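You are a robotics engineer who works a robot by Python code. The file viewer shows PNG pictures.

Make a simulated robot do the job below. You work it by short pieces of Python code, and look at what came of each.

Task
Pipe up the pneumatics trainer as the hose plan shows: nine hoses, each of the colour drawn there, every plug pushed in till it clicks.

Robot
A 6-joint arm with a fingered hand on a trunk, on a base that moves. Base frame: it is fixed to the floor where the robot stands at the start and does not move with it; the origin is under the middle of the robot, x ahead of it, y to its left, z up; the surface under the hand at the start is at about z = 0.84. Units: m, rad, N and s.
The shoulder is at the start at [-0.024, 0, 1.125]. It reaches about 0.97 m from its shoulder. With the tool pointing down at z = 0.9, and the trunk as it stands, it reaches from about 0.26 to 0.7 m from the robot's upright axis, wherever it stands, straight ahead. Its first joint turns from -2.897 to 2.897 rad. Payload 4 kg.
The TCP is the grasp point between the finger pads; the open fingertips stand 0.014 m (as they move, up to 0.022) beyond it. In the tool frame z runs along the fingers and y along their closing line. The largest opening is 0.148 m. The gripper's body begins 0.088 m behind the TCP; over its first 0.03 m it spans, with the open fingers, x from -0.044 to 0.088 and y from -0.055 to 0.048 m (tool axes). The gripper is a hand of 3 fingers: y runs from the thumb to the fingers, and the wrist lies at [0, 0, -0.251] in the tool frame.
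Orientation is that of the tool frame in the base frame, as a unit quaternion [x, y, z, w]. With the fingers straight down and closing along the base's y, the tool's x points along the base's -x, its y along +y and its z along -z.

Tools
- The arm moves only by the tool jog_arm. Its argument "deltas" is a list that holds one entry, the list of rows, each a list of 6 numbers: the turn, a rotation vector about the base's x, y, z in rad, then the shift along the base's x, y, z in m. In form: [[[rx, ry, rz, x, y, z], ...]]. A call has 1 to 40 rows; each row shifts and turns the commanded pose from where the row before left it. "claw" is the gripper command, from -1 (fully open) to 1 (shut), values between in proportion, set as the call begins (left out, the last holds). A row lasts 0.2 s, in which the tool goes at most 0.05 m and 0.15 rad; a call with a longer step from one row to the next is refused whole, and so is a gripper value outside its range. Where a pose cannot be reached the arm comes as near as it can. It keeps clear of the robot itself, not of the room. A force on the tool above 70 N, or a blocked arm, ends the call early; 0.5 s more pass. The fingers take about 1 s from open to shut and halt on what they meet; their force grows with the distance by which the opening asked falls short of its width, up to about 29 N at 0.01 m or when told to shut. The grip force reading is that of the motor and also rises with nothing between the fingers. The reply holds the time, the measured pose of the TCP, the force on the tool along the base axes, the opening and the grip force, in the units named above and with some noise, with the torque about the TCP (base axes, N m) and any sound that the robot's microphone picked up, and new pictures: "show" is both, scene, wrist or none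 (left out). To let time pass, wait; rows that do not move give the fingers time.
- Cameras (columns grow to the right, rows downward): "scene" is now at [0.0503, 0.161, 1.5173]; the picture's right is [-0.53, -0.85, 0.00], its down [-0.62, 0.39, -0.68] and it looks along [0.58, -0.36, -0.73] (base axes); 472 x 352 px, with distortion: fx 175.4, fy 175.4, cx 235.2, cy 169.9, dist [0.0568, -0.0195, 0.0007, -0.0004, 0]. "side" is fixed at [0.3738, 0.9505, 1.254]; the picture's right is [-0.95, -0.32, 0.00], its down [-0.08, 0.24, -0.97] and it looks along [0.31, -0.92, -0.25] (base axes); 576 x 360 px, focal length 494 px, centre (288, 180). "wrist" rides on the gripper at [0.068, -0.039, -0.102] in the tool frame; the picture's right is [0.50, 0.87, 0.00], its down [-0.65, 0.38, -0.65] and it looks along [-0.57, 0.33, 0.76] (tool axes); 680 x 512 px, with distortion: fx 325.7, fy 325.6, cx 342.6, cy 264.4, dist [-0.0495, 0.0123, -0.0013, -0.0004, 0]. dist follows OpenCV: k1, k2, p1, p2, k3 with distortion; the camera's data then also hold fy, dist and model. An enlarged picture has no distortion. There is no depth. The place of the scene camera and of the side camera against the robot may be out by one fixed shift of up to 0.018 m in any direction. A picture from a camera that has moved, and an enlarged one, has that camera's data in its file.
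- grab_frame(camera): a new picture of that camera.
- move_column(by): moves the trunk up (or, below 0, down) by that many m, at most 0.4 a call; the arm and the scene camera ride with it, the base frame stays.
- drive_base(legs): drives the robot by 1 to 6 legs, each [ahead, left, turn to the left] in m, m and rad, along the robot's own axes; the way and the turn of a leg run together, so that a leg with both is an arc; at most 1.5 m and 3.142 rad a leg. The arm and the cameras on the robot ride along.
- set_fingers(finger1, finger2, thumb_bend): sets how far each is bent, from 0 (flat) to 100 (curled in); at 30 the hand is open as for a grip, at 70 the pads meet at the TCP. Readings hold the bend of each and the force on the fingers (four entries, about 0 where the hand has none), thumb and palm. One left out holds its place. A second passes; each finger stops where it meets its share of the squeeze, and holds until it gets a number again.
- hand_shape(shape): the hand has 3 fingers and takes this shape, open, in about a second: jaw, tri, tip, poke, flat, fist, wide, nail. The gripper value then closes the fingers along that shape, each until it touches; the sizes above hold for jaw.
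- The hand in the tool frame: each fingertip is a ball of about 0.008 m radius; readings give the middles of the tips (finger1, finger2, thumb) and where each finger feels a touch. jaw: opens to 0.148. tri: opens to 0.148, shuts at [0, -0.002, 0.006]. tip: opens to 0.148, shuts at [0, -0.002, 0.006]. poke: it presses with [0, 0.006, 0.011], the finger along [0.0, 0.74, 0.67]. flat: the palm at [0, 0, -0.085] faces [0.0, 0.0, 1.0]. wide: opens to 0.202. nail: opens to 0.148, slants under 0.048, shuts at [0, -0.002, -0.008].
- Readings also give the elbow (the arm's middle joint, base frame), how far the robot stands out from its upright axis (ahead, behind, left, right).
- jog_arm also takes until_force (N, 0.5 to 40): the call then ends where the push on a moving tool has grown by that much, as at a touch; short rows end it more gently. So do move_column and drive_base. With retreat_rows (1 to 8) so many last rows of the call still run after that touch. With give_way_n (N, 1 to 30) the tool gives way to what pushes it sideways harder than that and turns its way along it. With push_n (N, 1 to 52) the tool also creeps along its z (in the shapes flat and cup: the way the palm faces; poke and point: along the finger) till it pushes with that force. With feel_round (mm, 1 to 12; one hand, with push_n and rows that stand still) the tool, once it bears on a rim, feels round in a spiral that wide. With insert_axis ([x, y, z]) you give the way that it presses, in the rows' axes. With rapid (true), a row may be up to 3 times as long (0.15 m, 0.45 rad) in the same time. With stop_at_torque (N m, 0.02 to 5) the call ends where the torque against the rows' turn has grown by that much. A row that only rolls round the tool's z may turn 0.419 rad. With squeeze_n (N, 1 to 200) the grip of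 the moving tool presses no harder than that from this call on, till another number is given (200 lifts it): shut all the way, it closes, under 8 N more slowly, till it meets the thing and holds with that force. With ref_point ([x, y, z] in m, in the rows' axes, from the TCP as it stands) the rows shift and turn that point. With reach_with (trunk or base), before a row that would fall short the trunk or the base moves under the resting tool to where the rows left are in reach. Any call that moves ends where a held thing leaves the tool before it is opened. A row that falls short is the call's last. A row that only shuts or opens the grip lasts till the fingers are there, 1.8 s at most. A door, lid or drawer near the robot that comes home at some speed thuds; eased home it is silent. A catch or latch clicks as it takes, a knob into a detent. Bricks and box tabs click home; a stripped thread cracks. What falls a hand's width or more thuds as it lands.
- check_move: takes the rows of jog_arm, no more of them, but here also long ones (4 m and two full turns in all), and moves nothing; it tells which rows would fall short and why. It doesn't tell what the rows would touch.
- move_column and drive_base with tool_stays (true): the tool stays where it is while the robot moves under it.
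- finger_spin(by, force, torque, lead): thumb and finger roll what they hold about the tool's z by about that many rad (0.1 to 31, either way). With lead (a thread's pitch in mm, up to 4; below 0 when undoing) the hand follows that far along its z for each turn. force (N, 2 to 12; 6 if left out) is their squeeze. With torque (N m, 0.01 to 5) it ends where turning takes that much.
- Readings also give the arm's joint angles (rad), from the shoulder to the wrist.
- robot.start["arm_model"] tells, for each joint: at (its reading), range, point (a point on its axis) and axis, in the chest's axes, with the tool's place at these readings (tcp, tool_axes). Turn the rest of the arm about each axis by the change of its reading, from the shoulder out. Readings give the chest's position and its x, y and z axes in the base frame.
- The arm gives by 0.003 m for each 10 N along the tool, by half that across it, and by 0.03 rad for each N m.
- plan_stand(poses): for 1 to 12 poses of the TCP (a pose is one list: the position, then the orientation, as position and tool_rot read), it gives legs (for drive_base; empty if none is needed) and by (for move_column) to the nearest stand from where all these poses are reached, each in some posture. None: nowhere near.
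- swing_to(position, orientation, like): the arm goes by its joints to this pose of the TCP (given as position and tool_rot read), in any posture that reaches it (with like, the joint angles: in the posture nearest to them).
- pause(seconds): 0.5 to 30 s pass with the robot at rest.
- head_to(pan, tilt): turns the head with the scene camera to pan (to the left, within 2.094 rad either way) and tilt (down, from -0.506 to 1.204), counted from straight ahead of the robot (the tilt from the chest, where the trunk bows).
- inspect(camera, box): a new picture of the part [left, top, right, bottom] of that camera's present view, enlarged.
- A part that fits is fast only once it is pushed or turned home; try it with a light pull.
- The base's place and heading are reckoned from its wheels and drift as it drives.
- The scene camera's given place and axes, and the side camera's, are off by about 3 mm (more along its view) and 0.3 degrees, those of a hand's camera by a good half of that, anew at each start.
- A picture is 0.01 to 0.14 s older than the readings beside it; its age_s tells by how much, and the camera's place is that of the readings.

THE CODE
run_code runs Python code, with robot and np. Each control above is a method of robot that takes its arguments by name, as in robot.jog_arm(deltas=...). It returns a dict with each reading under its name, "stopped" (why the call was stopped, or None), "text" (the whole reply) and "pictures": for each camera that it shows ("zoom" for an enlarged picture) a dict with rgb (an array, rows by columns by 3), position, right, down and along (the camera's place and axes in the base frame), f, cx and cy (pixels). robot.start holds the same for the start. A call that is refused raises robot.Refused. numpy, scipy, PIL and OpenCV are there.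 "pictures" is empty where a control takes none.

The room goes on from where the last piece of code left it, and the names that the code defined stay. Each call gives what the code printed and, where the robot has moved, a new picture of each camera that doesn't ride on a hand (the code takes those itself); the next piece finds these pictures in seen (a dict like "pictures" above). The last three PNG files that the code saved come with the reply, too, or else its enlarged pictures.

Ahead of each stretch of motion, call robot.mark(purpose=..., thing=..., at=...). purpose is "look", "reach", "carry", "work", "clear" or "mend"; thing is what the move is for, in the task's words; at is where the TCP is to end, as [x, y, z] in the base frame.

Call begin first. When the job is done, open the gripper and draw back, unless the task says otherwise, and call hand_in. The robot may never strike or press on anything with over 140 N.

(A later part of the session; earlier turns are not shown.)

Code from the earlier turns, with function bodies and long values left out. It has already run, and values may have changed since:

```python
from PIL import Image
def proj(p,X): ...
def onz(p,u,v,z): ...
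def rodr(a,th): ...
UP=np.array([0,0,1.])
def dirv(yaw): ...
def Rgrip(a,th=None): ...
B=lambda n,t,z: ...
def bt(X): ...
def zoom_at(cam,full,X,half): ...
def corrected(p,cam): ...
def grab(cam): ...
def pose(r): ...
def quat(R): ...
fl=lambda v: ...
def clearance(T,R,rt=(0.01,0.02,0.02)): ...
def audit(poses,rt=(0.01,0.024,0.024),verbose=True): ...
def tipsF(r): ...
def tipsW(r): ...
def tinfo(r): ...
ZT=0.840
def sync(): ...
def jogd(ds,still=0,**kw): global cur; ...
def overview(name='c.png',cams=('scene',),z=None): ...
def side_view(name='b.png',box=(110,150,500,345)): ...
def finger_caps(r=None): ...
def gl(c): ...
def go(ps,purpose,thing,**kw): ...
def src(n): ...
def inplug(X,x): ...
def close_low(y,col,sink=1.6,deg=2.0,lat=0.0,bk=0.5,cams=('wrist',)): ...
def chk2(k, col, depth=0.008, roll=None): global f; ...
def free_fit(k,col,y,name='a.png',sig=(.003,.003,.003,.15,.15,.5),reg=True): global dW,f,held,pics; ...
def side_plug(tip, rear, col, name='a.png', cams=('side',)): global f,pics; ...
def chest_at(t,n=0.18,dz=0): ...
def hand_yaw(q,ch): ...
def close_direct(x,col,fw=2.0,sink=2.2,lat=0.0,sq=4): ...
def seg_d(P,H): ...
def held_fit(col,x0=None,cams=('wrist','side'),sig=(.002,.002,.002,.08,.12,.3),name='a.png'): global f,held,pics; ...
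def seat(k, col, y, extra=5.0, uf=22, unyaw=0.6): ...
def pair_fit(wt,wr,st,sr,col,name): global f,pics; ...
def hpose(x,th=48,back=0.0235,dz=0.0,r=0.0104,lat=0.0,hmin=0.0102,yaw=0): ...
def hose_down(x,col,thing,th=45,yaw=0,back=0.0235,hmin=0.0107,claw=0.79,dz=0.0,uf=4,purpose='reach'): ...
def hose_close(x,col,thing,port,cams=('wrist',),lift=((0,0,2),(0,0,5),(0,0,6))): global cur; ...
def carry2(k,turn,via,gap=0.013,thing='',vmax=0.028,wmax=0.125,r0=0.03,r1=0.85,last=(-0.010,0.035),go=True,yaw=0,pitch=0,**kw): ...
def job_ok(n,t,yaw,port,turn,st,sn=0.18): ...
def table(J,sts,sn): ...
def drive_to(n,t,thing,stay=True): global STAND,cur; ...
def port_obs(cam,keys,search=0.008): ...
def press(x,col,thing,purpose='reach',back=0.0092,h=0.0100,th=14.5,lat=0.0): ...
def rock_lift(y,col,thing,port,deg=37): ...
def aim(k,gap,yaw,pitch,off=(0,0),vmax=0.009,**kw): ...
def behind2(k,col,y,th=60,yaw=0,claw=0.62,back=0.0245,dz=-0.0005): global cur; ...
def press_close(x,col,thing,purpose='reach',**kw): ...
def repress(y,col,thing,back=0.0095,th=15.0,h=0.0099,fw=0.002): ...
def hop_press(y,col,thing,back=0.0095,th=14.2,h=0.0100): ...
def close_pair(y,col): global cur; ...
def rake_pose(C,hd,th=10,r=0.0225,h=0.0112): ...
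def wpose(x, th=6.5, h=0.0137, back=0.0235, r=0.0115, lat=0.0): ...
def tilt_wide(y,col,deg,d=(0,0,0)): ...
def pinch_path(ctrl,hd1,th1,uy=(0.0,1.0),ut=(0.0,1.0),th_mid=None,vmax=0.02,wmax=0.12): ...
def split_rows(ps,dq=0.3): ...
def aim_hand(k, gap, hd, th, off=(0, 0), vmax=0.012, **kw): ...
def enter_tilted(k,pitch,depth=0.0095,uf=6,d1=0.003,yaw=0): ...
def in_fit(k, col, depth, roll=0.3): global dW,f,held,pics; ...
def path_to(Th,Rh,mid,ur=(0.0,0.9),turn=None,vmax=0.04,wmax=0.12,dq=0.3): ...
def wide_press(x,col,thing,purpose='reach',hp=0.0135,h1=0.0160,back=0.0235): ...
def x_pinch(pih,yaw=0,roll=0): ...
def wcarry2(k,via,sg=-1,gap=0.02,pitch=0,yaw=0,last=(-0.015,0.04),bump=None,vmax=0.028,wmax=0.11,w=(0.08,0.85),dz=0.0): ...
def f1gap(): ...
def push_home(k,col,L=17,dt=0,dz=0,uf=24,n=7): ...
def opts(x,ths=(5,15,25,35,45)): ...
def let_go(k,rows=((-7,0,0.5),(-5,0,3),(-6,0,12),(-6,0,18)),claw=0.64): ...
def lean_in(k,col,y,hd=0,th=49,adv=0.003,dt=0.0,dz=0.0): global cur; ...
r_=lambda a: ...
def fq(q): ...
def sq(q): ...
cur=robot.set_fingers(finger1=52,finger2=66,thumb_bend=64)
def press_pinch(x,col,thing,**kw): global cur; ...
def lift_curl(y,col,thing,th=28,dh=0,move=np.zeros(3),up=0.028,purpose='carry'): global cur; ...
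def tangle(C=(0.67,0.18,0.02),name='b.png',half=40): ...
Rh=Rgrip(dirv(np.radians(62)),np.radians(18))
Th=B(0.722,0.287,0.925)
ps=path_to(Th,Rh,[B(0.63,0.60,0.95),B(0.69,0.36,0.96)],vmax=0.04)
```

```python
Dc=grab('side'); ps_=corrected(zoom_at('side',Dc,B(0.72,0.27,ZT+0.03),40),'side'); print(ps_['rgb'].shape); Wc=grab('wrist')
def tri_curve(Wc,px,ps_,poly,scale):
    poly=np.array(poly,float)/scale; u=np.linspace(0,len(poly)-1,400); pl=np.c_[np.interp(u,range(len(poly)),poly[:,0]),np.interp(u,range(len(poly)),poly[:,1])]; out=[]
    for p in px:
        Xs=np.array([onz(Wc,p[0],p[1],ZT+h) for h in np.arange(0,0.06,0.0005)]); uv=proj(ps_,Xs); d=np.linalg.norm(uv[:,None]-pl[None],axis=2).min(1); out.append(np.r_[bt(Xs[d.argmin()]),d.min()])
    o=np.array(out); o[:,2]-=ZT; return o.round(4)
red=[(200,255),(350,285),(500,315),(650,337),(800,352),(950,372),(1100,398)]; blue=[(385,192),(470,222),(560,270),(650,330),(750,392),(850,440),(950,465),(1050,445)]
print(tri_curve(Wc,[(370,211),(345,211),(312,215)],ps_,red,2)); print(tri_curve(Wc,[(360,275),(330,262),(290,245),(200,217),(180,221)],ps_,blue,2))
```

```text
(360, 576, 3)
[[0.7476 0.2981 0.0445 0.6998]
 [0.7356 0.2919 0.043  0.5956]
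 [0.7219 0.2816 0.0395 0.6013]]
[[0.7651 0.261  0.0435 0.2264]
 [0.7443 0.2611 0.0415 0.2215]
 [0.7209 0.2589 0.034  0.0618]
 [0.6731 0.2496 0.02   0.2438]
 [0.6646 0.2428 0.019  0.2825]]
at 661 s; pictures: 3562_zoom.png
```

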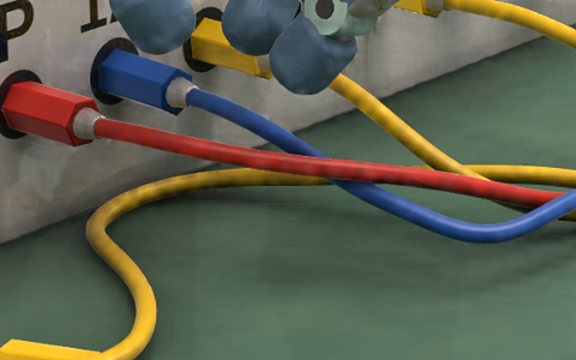

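```python
def poly3(P,n=40):
    P=np.array([B(p[0],p[1],ZT+p[2]) for p in P]); u=np.linspace(0,len(P)-1,n); return np.c_[[np.interp(u,range(len(P)),P[:,i]) for i in range(3)]].T
RED=poly3([(0.772,0.303,0.045),(0.7476,0.2981,0.0445),(0.7356,0.2919,0.043),(0.7219,0.2816,0.0395),(0.70,0.255,0.033)]); BLU=poly3([(0.772,0.261,0.045),(0.7443,0.2611,0.0415),(0.7209,0.2589,0.034),(0.6731,0.2496,0.02)])
def seg_d(A,Bq,P):
    d=Bq-A; s=np.clip((P-A)@d/(d@d),0,1); return np.linalg.norm(P-A-s[:,None]*d,axis=1).min()
def gaps(T,R,P):
    r=dict(position=T,tool_rot=quat(R),fingertips=cur['fingertips']); return np.array([seg_d(A,Bq,P)-rr-0.003 for A,Bq,rr in finger_caps(r)])*1e3
res=[]
for hd in (45,55,65,75):
  for th in (8,18):
    for roll in (0,10,20):
      for n_ in (0.728,0.735,0.742):
        for dt in (0.003,0.007,0.011):
            a=dirv(np.radians(hd)); R=rodr(a,-np.radians(roll))@Rgrip(a,np.radians(th)); tt=np.interp(n_,[0.7219,0.7356,0.7476],[0.2816,0.2919,0.2981])+dt; hh=np.interp(n_,[0.7219,0.7356,0.7476],[0.0395,0.043,0.0445])
            T=B(n_,tt,ZT+hh-0.010)-R@np.array([0,0,0.006]); g1=min(gaps(T+z*UP,R,RED).min() for z in (0,0.008,0.016)); g2=gaps(T,R,BLU).min()
            res.append((min(g1,g2+2),g1,g2,hd,th,roll,n_,dt,clearance(T,R,(0.022,0.022,0.022))[0]))
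for r_ in sorted(res,reverse=True)[:10]: print(np.round(r_,3))
```

```text
[ 2.298  2.298  0.456 65.     8.    20.     0.742  0.007  0.037]
[ 1.939  1.939  0.612 65.     8.    20.     0.735  0.011  0.044]
[ 1.925  1.925  2.215 55.     8.    20.     0.742  0.011  0.038]
[ 1.144  1.144  1.467 45.     8.    20.     0.742  0.011  0.029]
[ 1.113  1.113 -0.873 75.     8.    10.     0.735  0.011  0.028]
[ 1.076  2.06  -0.924 55.     8.    20.     0.735  0.011  0.045]
[ 0.976  0.976  2.929 75.     8.    20.     0.735  0.011  0.037]
[ 0.957  5.367 -1.043 55.     8.    20.     0.742  0.007  0.038]
[ 0.938  0.938  3.715 65.     8.    20.     0.742  0.011  0.037]
[ 0.908  0.908 -0.635 65.     8.    10.     0.742  0.011  0.029]
at 661 s; pictures: none, as the robot has not moved
```

```python
a=dirv(np.radians(56)); Rg=rodr(a,-np.radians(20))@Rgrip(a,np.radians(8)); Tg=B(0.742,0.2952+0.010,ZT+0.0438-0.011)-Rg@np.array([0,0,0.006])
ps=path_to(Tg,Rg,[Tg+0.045*UP,Tg+0.025*UP],ur=(0,0.6),vmax=0.014,wmax=0.11); audit(ps,(0.022,0.022,0.022)); print([gaps(*p,RED).min().round(1) for p in ps],[gaps(*p,BLU).min().round(1) for p in ps])
if go(ps,'mend','red hose: draw it out from under the yellow hose'):
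    Image.fromarray(grab('wrist')['rgb']).resize((1020,768)).save('c.png')
    jogd([(0,0,0)]*2,claw=1.0,squeeze_n=15); print(tipsF(cur).round(1).tolist())
    Image.fromarray(grab('wrist')['rgb']).resize((1020,768)).save('a.png'); tangle(C=(0.72,0.27,0.04),name='b.png',half=40)
```

```text
audit {'n': 8.0, 'err': 0.0, 'lim': 0.998, 'j5': 0.306, 'dq': 0.291, 'box': 0.038, 'table': 0.014} q_end [ 0.3   0.86  1.56 -0.26  0.31  0.34]
[np.float64(26.8), np.float64(23.9), np.float64(19.2), np.float64(14.2), np.float64(8.9), np.float64(4.1), np.float64(2.4), np.float64(3.1)] [np.float64(22.6), np.float64(22.6), np.float64(21.9), np.float64(20.1), np.float64(15.2), np.float64(8.1), np.float64(3.1), np.float64(0.9)]
t 662.4 stopped None TCP [0.7399 0.306  0.8785] F [-0.7 -0.2 -0.8] q [ 0.3   0.86  1.56 -0.26  0.3   0.35]
  bend [62.0, 62.0, 62.0] ff [0.0, 0.0, 0.0, 0.0, 0.0, 0.0] gf 0.0 tips [[0.0194, 0.0107, 0.0056], [-0.0202, 0.0113, 0.0061], [-0.0001, -0.0225, 0.0056]]
  >> joints allow a turn about the tool's z of: [2.618, -3.316]
  miss mm [0.1 0.4 0.1] mrad [ 1.4 -0.9 -2.1]
t 664.3 stopped None TCP [0.7397 0.3054 0.8788] F [ 0.3 -2.5  0.5] q [ 0.3   0.86  1.56 -0.26  0.3   0.35]
  bend [69.0, 68.0, 70.0] ff [0.0, 0.0, 0.0, 0.0, 0.0, 0.1] gf 13.9 tips [[0.0064, 0.0047, 0.0087], [-0.0074, 0.0041, 0.0096], [-0.0011, -0.0061, 0.0076]]
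  >> mean force: [0.06, -0.85, 0.29]
  >> joints allow a turn about the tool's z of: [2.618, -3.316]
  moved [-0.2 -0.5  0.3]
[[7.9, -0.9, 8.7], [-4.4, -7.3, 9.6], [-4.0, 4.7, 7.6]]
at 664 s; pictures: scene, side, c.png, a.png, b.png
```

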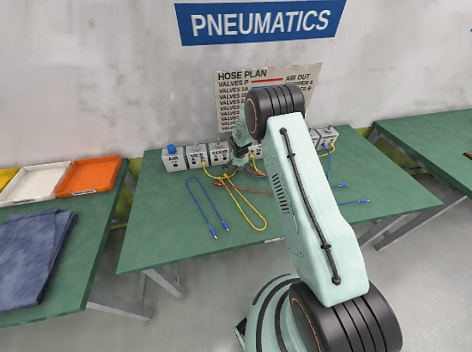

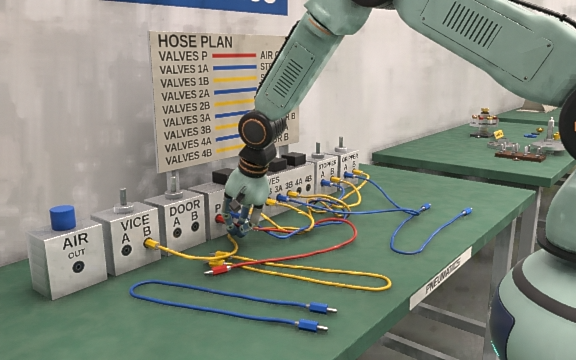

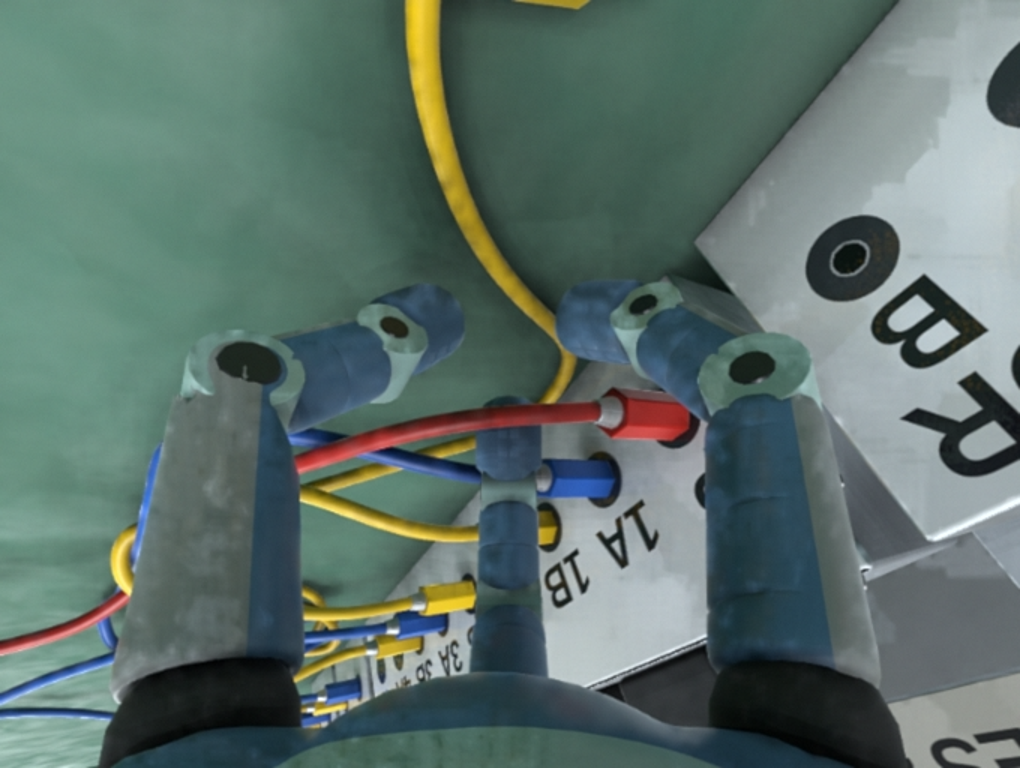

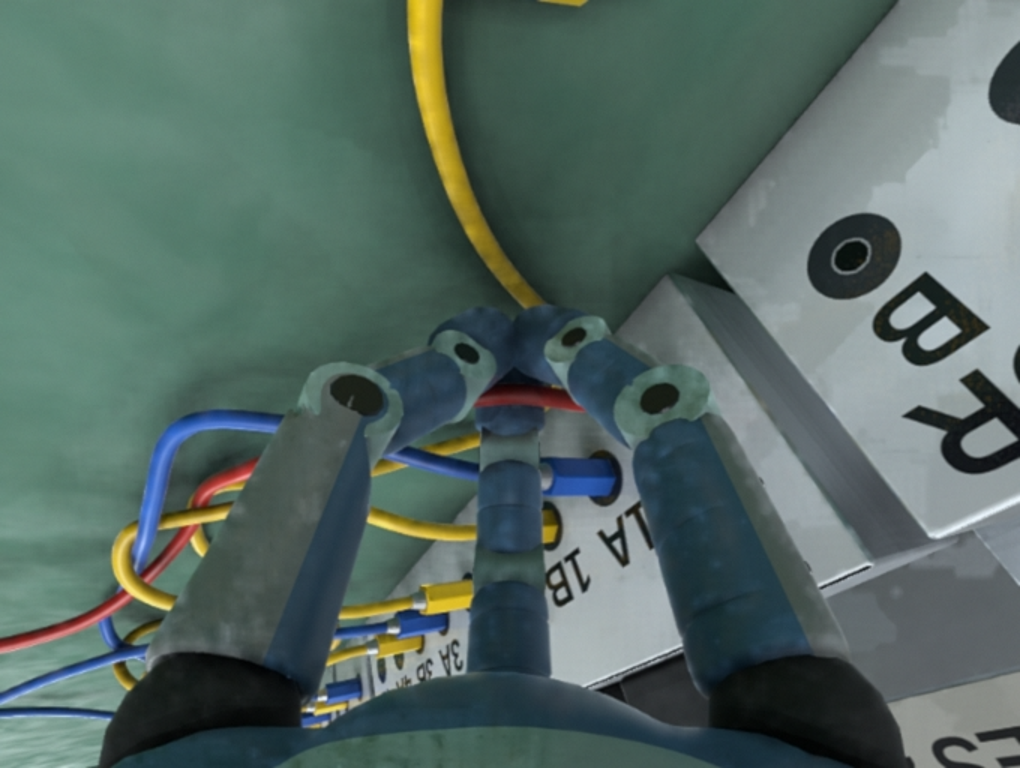

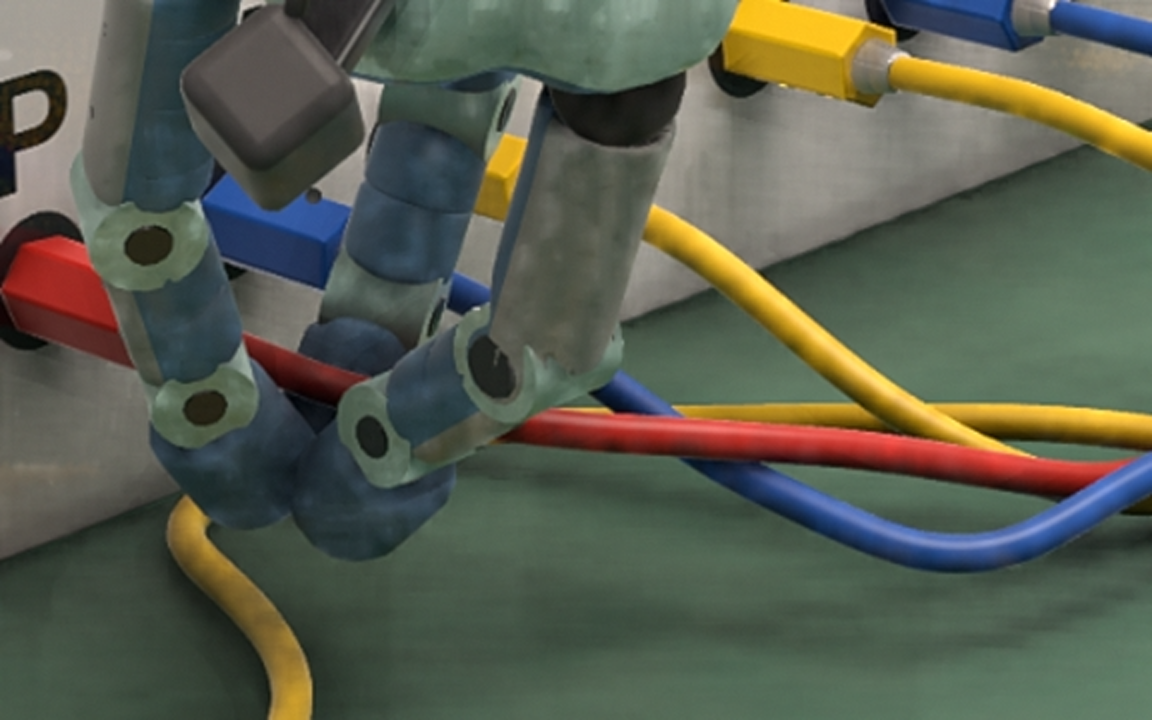

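```python
a=dirv(np.radians(50)); R1=rodr(a,-np.radians(4))@Rgrip(a,np.radians(6)); T1=B(0.655,0.43,0.895)
ps=path_to(T1,R1,[B(0.72,0.32,0.885),B(0.685,0.37,0.895)],ur=(0.1,0.9),vmax=0.016); audit(ps,(0.01,0.01,0.01))
go(ps,'mend','red hose: draw it out from under the yellow hose',until_force=11); tinfo(cur)
Image.fromarray(grab('wrist')['rgb']).resize((1020,768)).save('a.png'); side_view('b.png')
```

```text
audit {'n': 12.0, 'err': 0.0, 'lim': 0.958, 'j5': 0.294, 'dq': 0.065, 'box': 0.045, 'table': 0.02} q_end [0.12 0.78 1.61 0.03 0.56 0.39]
t 667.0 stopped stopped in row 5: the force on the tool changed by as much as was asked; the commanded pose now lies on the row's line, as far along as the tool got TCP [0.7137 0.3352 0.8854] F [ 4.8 -4.6 -1.6] q [ 0.26  0.82  1.57 -0.11  0.41  0.29]
  bend [69.0, 70.0, 70.0] ff [0.0, 0.1, 0.1, 0.1, 0.1, 0.1] gf 15.3 tips [[0.0047, 0.0072, 0.0092], [-0.0061, 0.0035, 0.0071], [0.0003, -0.0017, 0.0059]]
  >> joints allow a turn about the tool's z of: [2.618, -3.316]
  >> stopped in row 5: the force on the tool changed by as much as was asked; the commanded pose now lies on the row's line, as far along as the tool got
  miss mm [ 58.7 -94.8  -9.6] mrad [ -82.7 -154.4   64.2]
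at 669 s; pictures: scene, side, a.png, b.png
```

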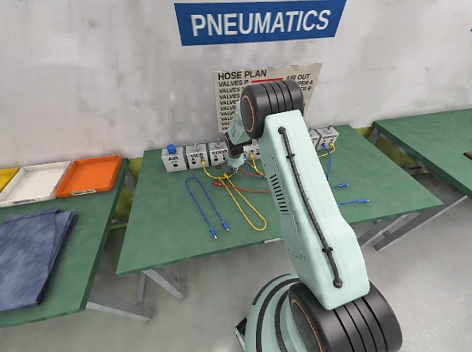

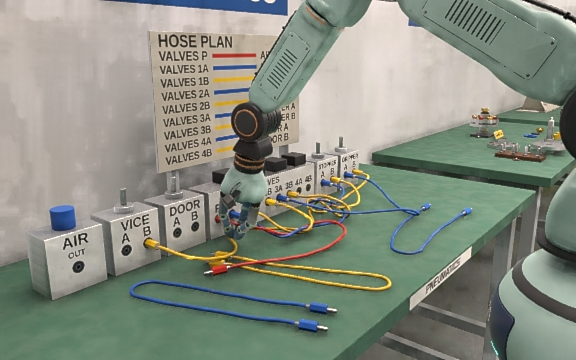

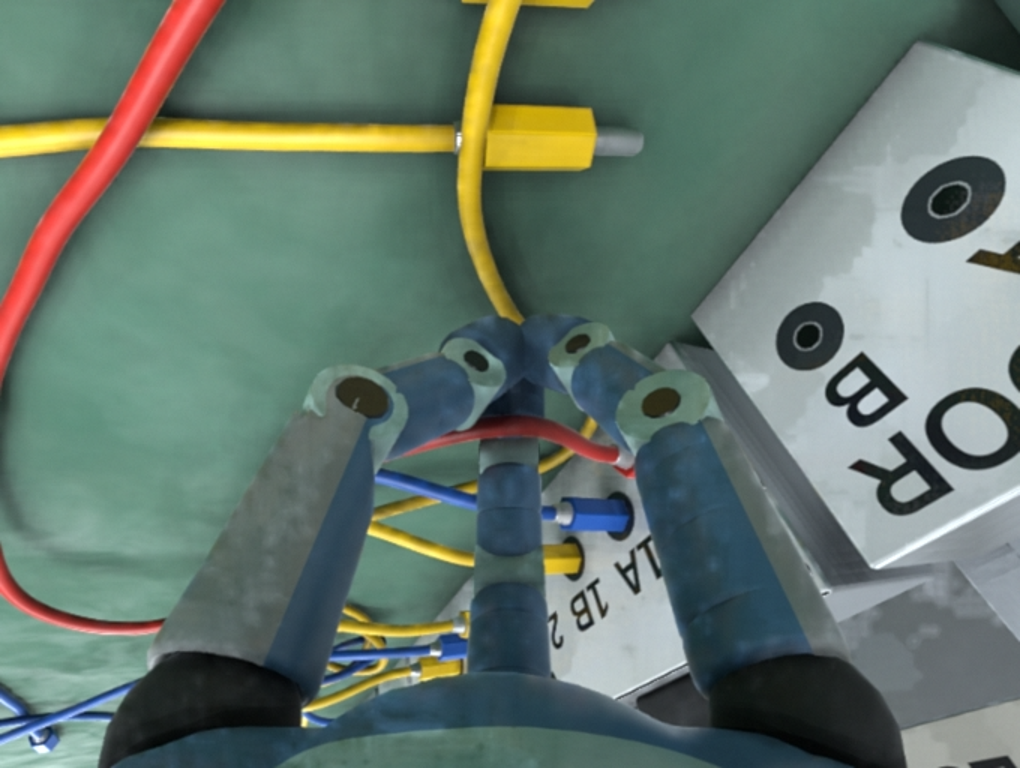

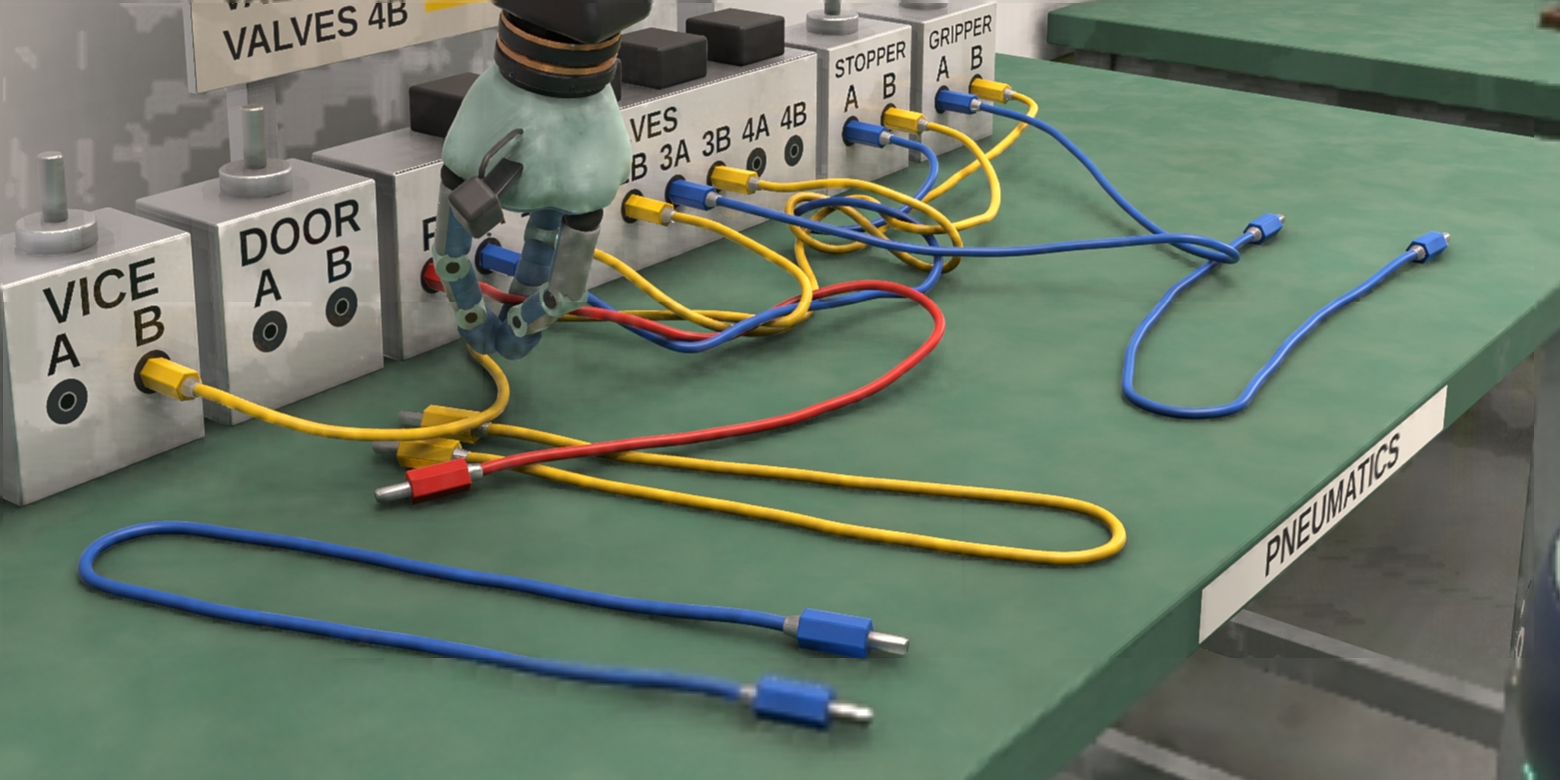

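```python
R1=Rgrip(dirv(np.radians(88)),np.radians(8)); T1=B(0.673,0.197,0.886)
ps=path_to(T1,R1,[B(0.715,0.29,0.886),B(0.685,0.245,0.888)],ur=(0.1,0.9),vmax=0.016); audit(ps,(0.01,0.01,0.01))
go(ps,'mend','red hose: draw it out from under the yellow hose'); tinfo(cur)
Image.fromarray(grab('wrist')['rgb']).resize((1020,768)).save('a.png'); side_view('b.png')
```

```text
audit {'n': 11.0, 'err': 0.0, 'lim': 0.982, 'j5': 0.4, 'dq': 0.219, 'box': 0.059, 'table': 0.025} q_end [ 0.57  0.89  1.41  0.24  0.82 -0.87]
t 674.7 stopped None TCP [0.6749 0.2015 0.8871] F [7.2 8.1 0.4] q [ 0.56  0.9   1.39  0.23  0.84 -0.86]
  bend [69.0, 70.0, 70.0] ff [0.0, 0.0, 0.1, 0.0, 0.0, 0.1] gf 14.8 tips [[0.0049, 0.0079, 0.009], [-0.0056, 0.0034, 0.0072], [-0.0004, -0.0004, 0.0057]]
  >> joints allow a turn about the tool's z of: [3.84, -2.094]
  miss mm [1.9 4.5 1.1] mrad [-1.4  8.2  6.5]
at 675 s; pictures: scene, side, a.png, b.png
```

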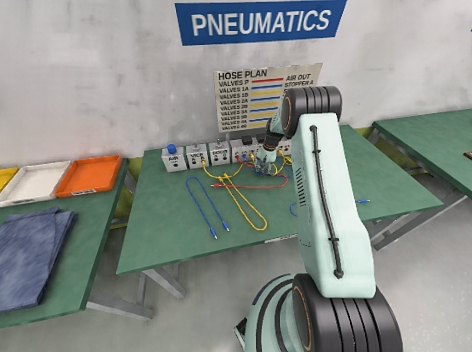

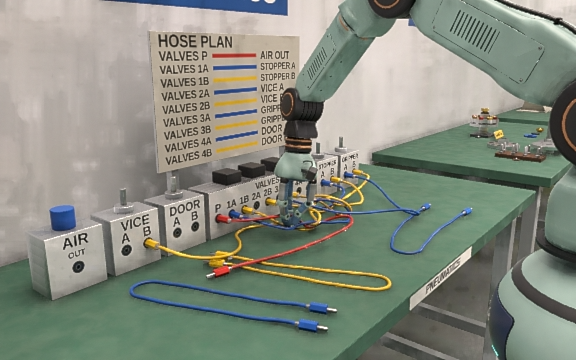

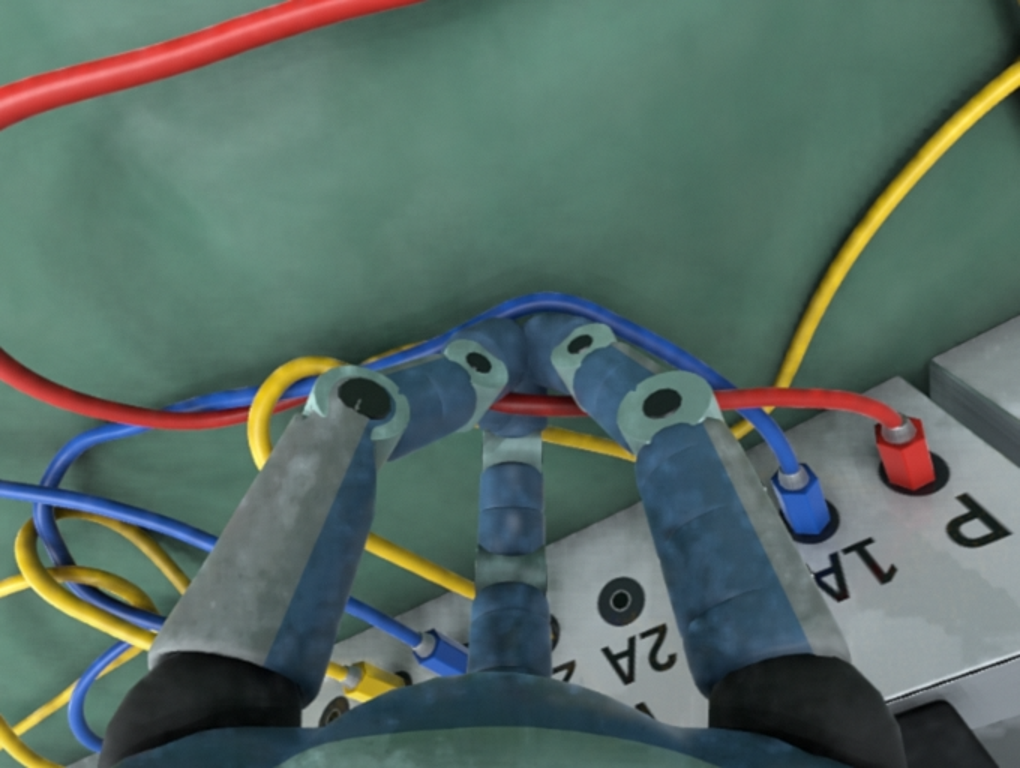

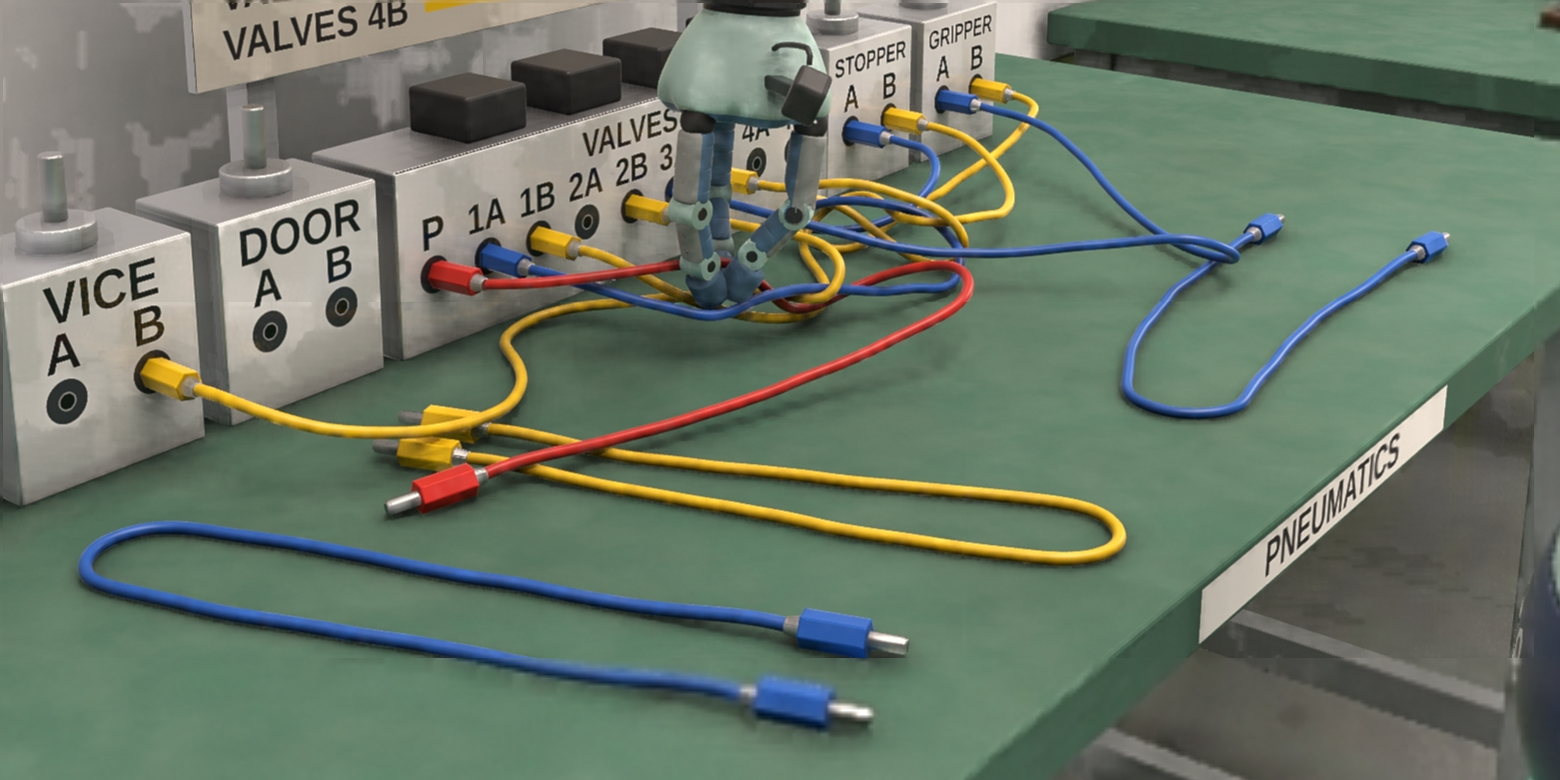

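```python
R1=Rgrip(dirv(np.radians(50)),np.radians(8)); T1=B(0.705,0.415,0.895)
ps=path_to(T1,R1,[B(0.675,0.26,0.895),B(0.665,0.35,0.90)],ur=(0.2,0.95),vmax=0.016); audit(ps,(0.01,0.01,0.01))
go(ps,'mend','red hose: draw it out from under the yellow hose'); tinfo(cur)
Image.fromarray(grab('wrist')['rgb']).resize((1020,768)).save('a.png'); side_view('b.png')
```

```text
audit {'n': 16.0, 'err': 0.0, 'lim': 1.063, 'j5': 0.683, 'dq': 0.102, 'box': 0.058, 'table': 0.031} q_end [0.19 0.88 1.38 0.16 0.71 0.22]
t 678.6 stopped None TCP [0.7019 0.4102 0.8947] F [-0.3 -5.  -1.1] q [0.2  0.87 1.4  0.16 0.7  0.22]
  bend [69.0, 70.0, 70.0] ff [0.0, 0.1, 0.0, 0.1, 0.1, 0.1] gf 15.4 tips [[0.0041, 0.0069, 0.01], [-0.0056, 0.0025, 0.007], [0.0006, -0.0023, 0.0067]]
  >> joints allow a turn about the tool's z of: [2.793, -3.142]
  miss mm [-3.1 -4.8 -0.3] mrad [ 1.5  1.  -9.6]
at 679 s; pictures: scene, side, a.png, b.png
```

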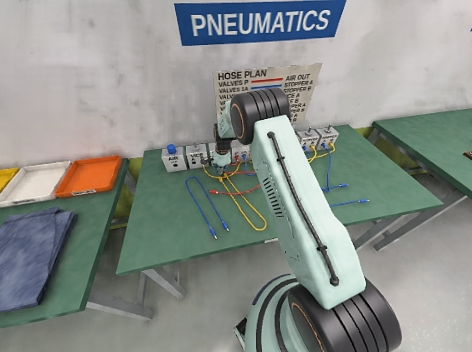

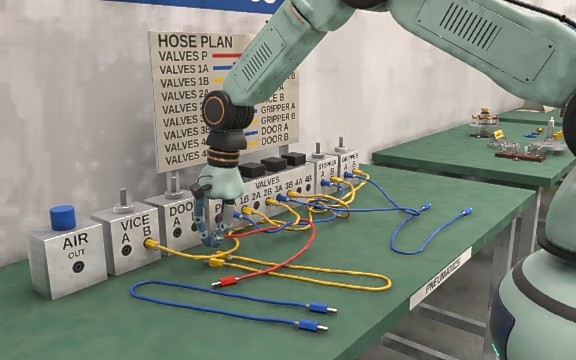

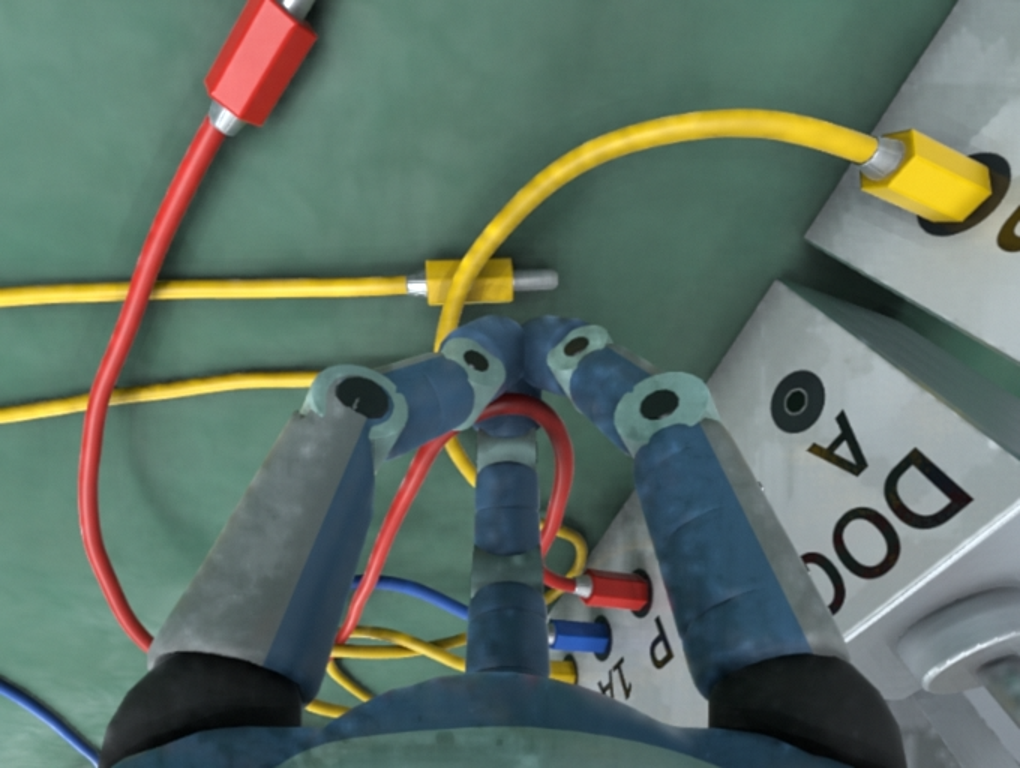

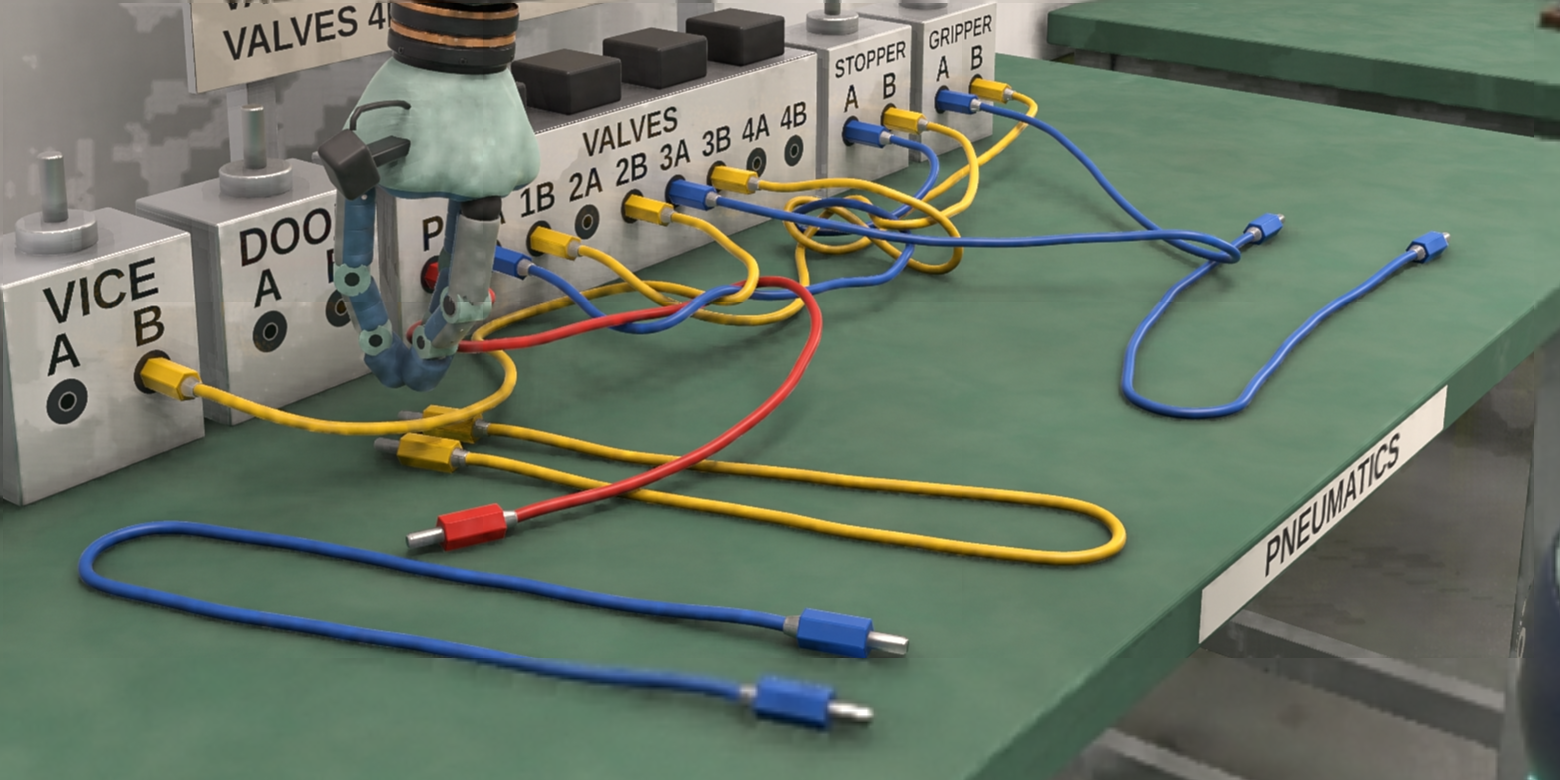

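```python
R1=Rgrip(dirv(np.radians(48)),np.radians(8)); T1=B(0.675,0.50,0.893)
ps=path_to(T1,R1,[],vmax=0.012); audit(ps,(0.01,0.01,0.01))
go(ps,'mend','red hose: draw it out from under the yellow hose',until_force=10); tinfo(cur)
Image.fromarray(grab('wrist')['rgb']).resize((1020,768)).save('a.png'); side_view('b.png')
```

```text
audit {'n': 10.0, 'err': 0.0, 'lim': 1.138, 'j5': 0.664, 'dq': 0.027, 'box': 0.062, 'table': 0.035} q_end [0.04 0.86 1.43 0.12 0.66 0.44]
t 680.8 stopped stopped in row 3: the force on the tool changed by as much as was asked; the commanded pose now lies on the row's line, as far along as the tool got TCP [0.6984 0.424  0.8946] F [  2.  -10.3  -2.1] q [0.18 0.87 1.41 0.16 0.69 0.26]
  bend [69.0, 69.0, 70.0] ff [0.1, 0.0, 0.0, 0.0, 0.1, 0.1] gf 15.8 tips [[0.0029, 0.0082, 0.0081], [-0.007, 0.0033, 0.0081], [0.0, -0.0023, 0.0061]]
  >> joints allow a turn about the tool's z of: [2.618, -3.142]
  >> stopped in row 3: the force on the tool changed by as much as was asked; the commanded pose now lies on the row's line, as far along as the tool got
  miss mm [ 23.4 -76.    1.6] mrad [ 3.3  0.1 18.1]
at 682 s; pictures: scene, side, a.png, b.png
```

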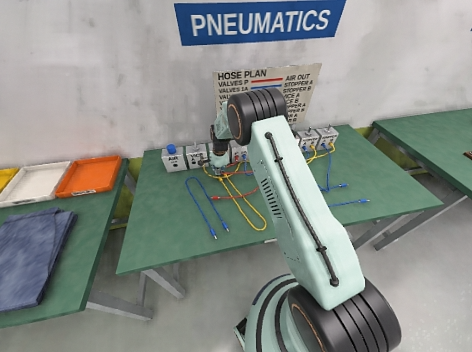

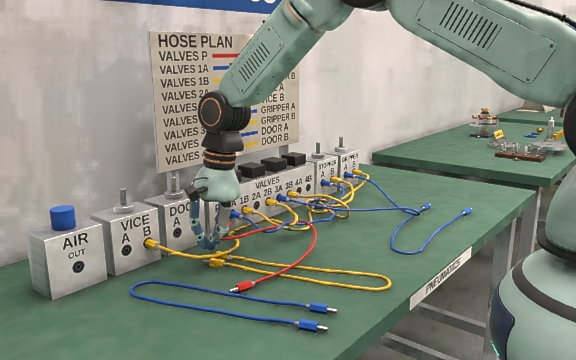

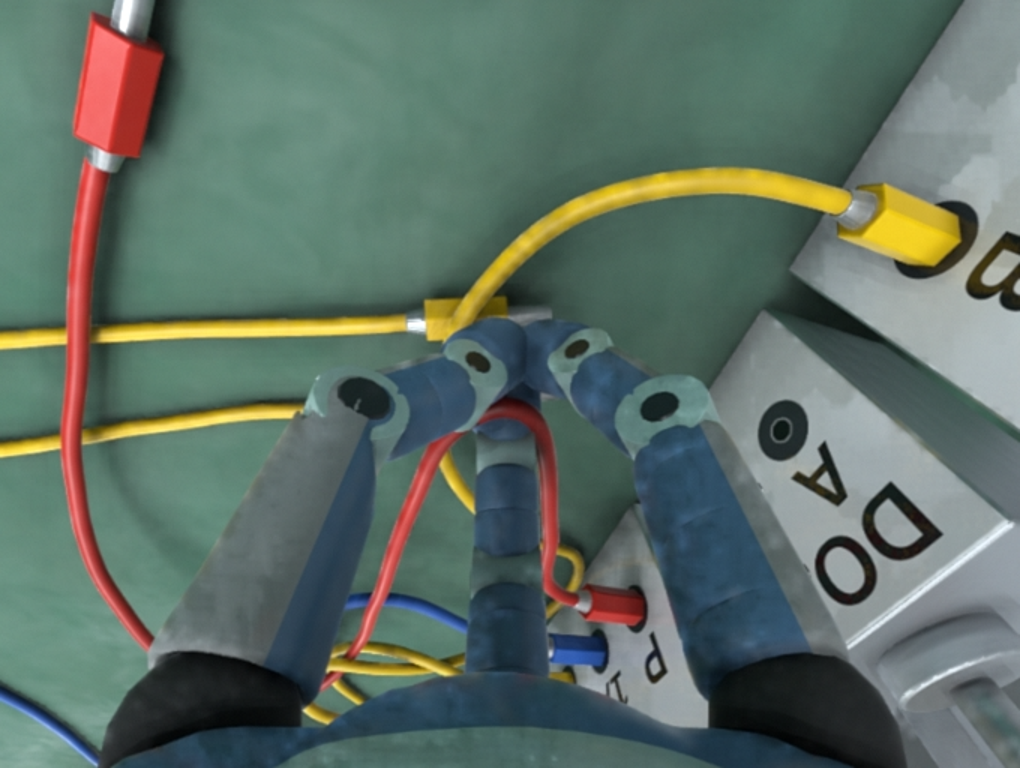

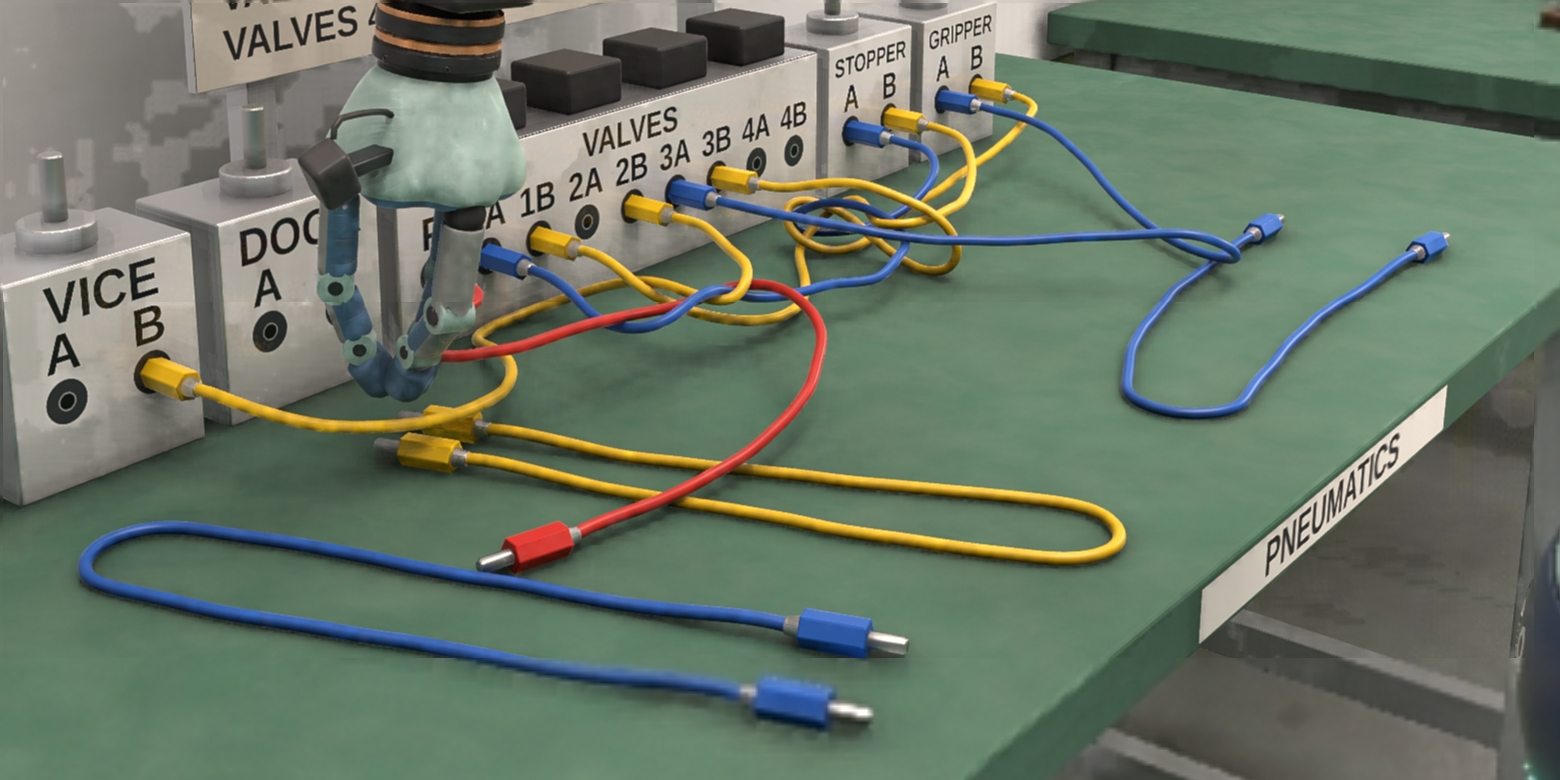

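```python
T,R=pose(cur); robot.mark(purpose='mend',thing='red hose: let the loop go, to take it nearer the hook',at=fl(B(0.66,0.33,0.93)))
jogd([(-2,-8,0),(-10,-10,0),(-12,-8,-2)])
R1=Rgrip(dirv(np.radians(80)),np.radians(8)); ps=[pose(cur)]*2+path_to(B(0.665,0.33,0.945),R1,[B(0.675,0.395,0.93)],ur=(0.3,1),vmax=0.016)
go(ps,'mend','red hose: let the loop go, to take it nearer the hook',claw=0.55)
Image.fromarray(grab('wrist')['rgb']).resize((1360,1024)).save('a.png'); side_view('b.png')
```

```text
t 682.5 stopped None TCP [0.6737 0.4004 0.8932] F [ 2.3 -3.3  0. ] q [0.21 0.81 1.54 0.19 0.61 0.19]
  bend [69.0, 70.0, 70.0] ff [0.0, 0.0, 0.0, 0.1, 0.0, 0.0] gf 14.9 tips [[0.0029, 0.0082, 0.0081], [-0.0074, 0.0019, 0.0067], [0.0, -0.0023, 0.0061]]
  >> joints allow a turn about the tool's z of: [2.793, -3.142]
  moved [-23.8 -23.4  -2.4]
t 686.4 stopped None TCP [0.663  0.3279 0.946 ] F [-0.2 -0.5 -0.2] q [ 0.35  0.72  1.54  0.23  0.8  -0.5 ]
  bend [61.0, 61.0, 62.0] ff [0.0, 0.1, 0.0, 0.0, 0.0, 0.0] gf 0.0 tips [[0.0213, 0.0121, 0.0057], [-0.0206, 0.0121, 0.0061], [-0.0006, -0.0239, 0.006]]
  >> joints allow a turn about the tool's z of: [3.491, -2.443]
  miss mm [-2.  -2.1  1. ] mrad [1.2 0.3 2.4]
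at 686 s; pictures: scene, side, a.png, b.png
```

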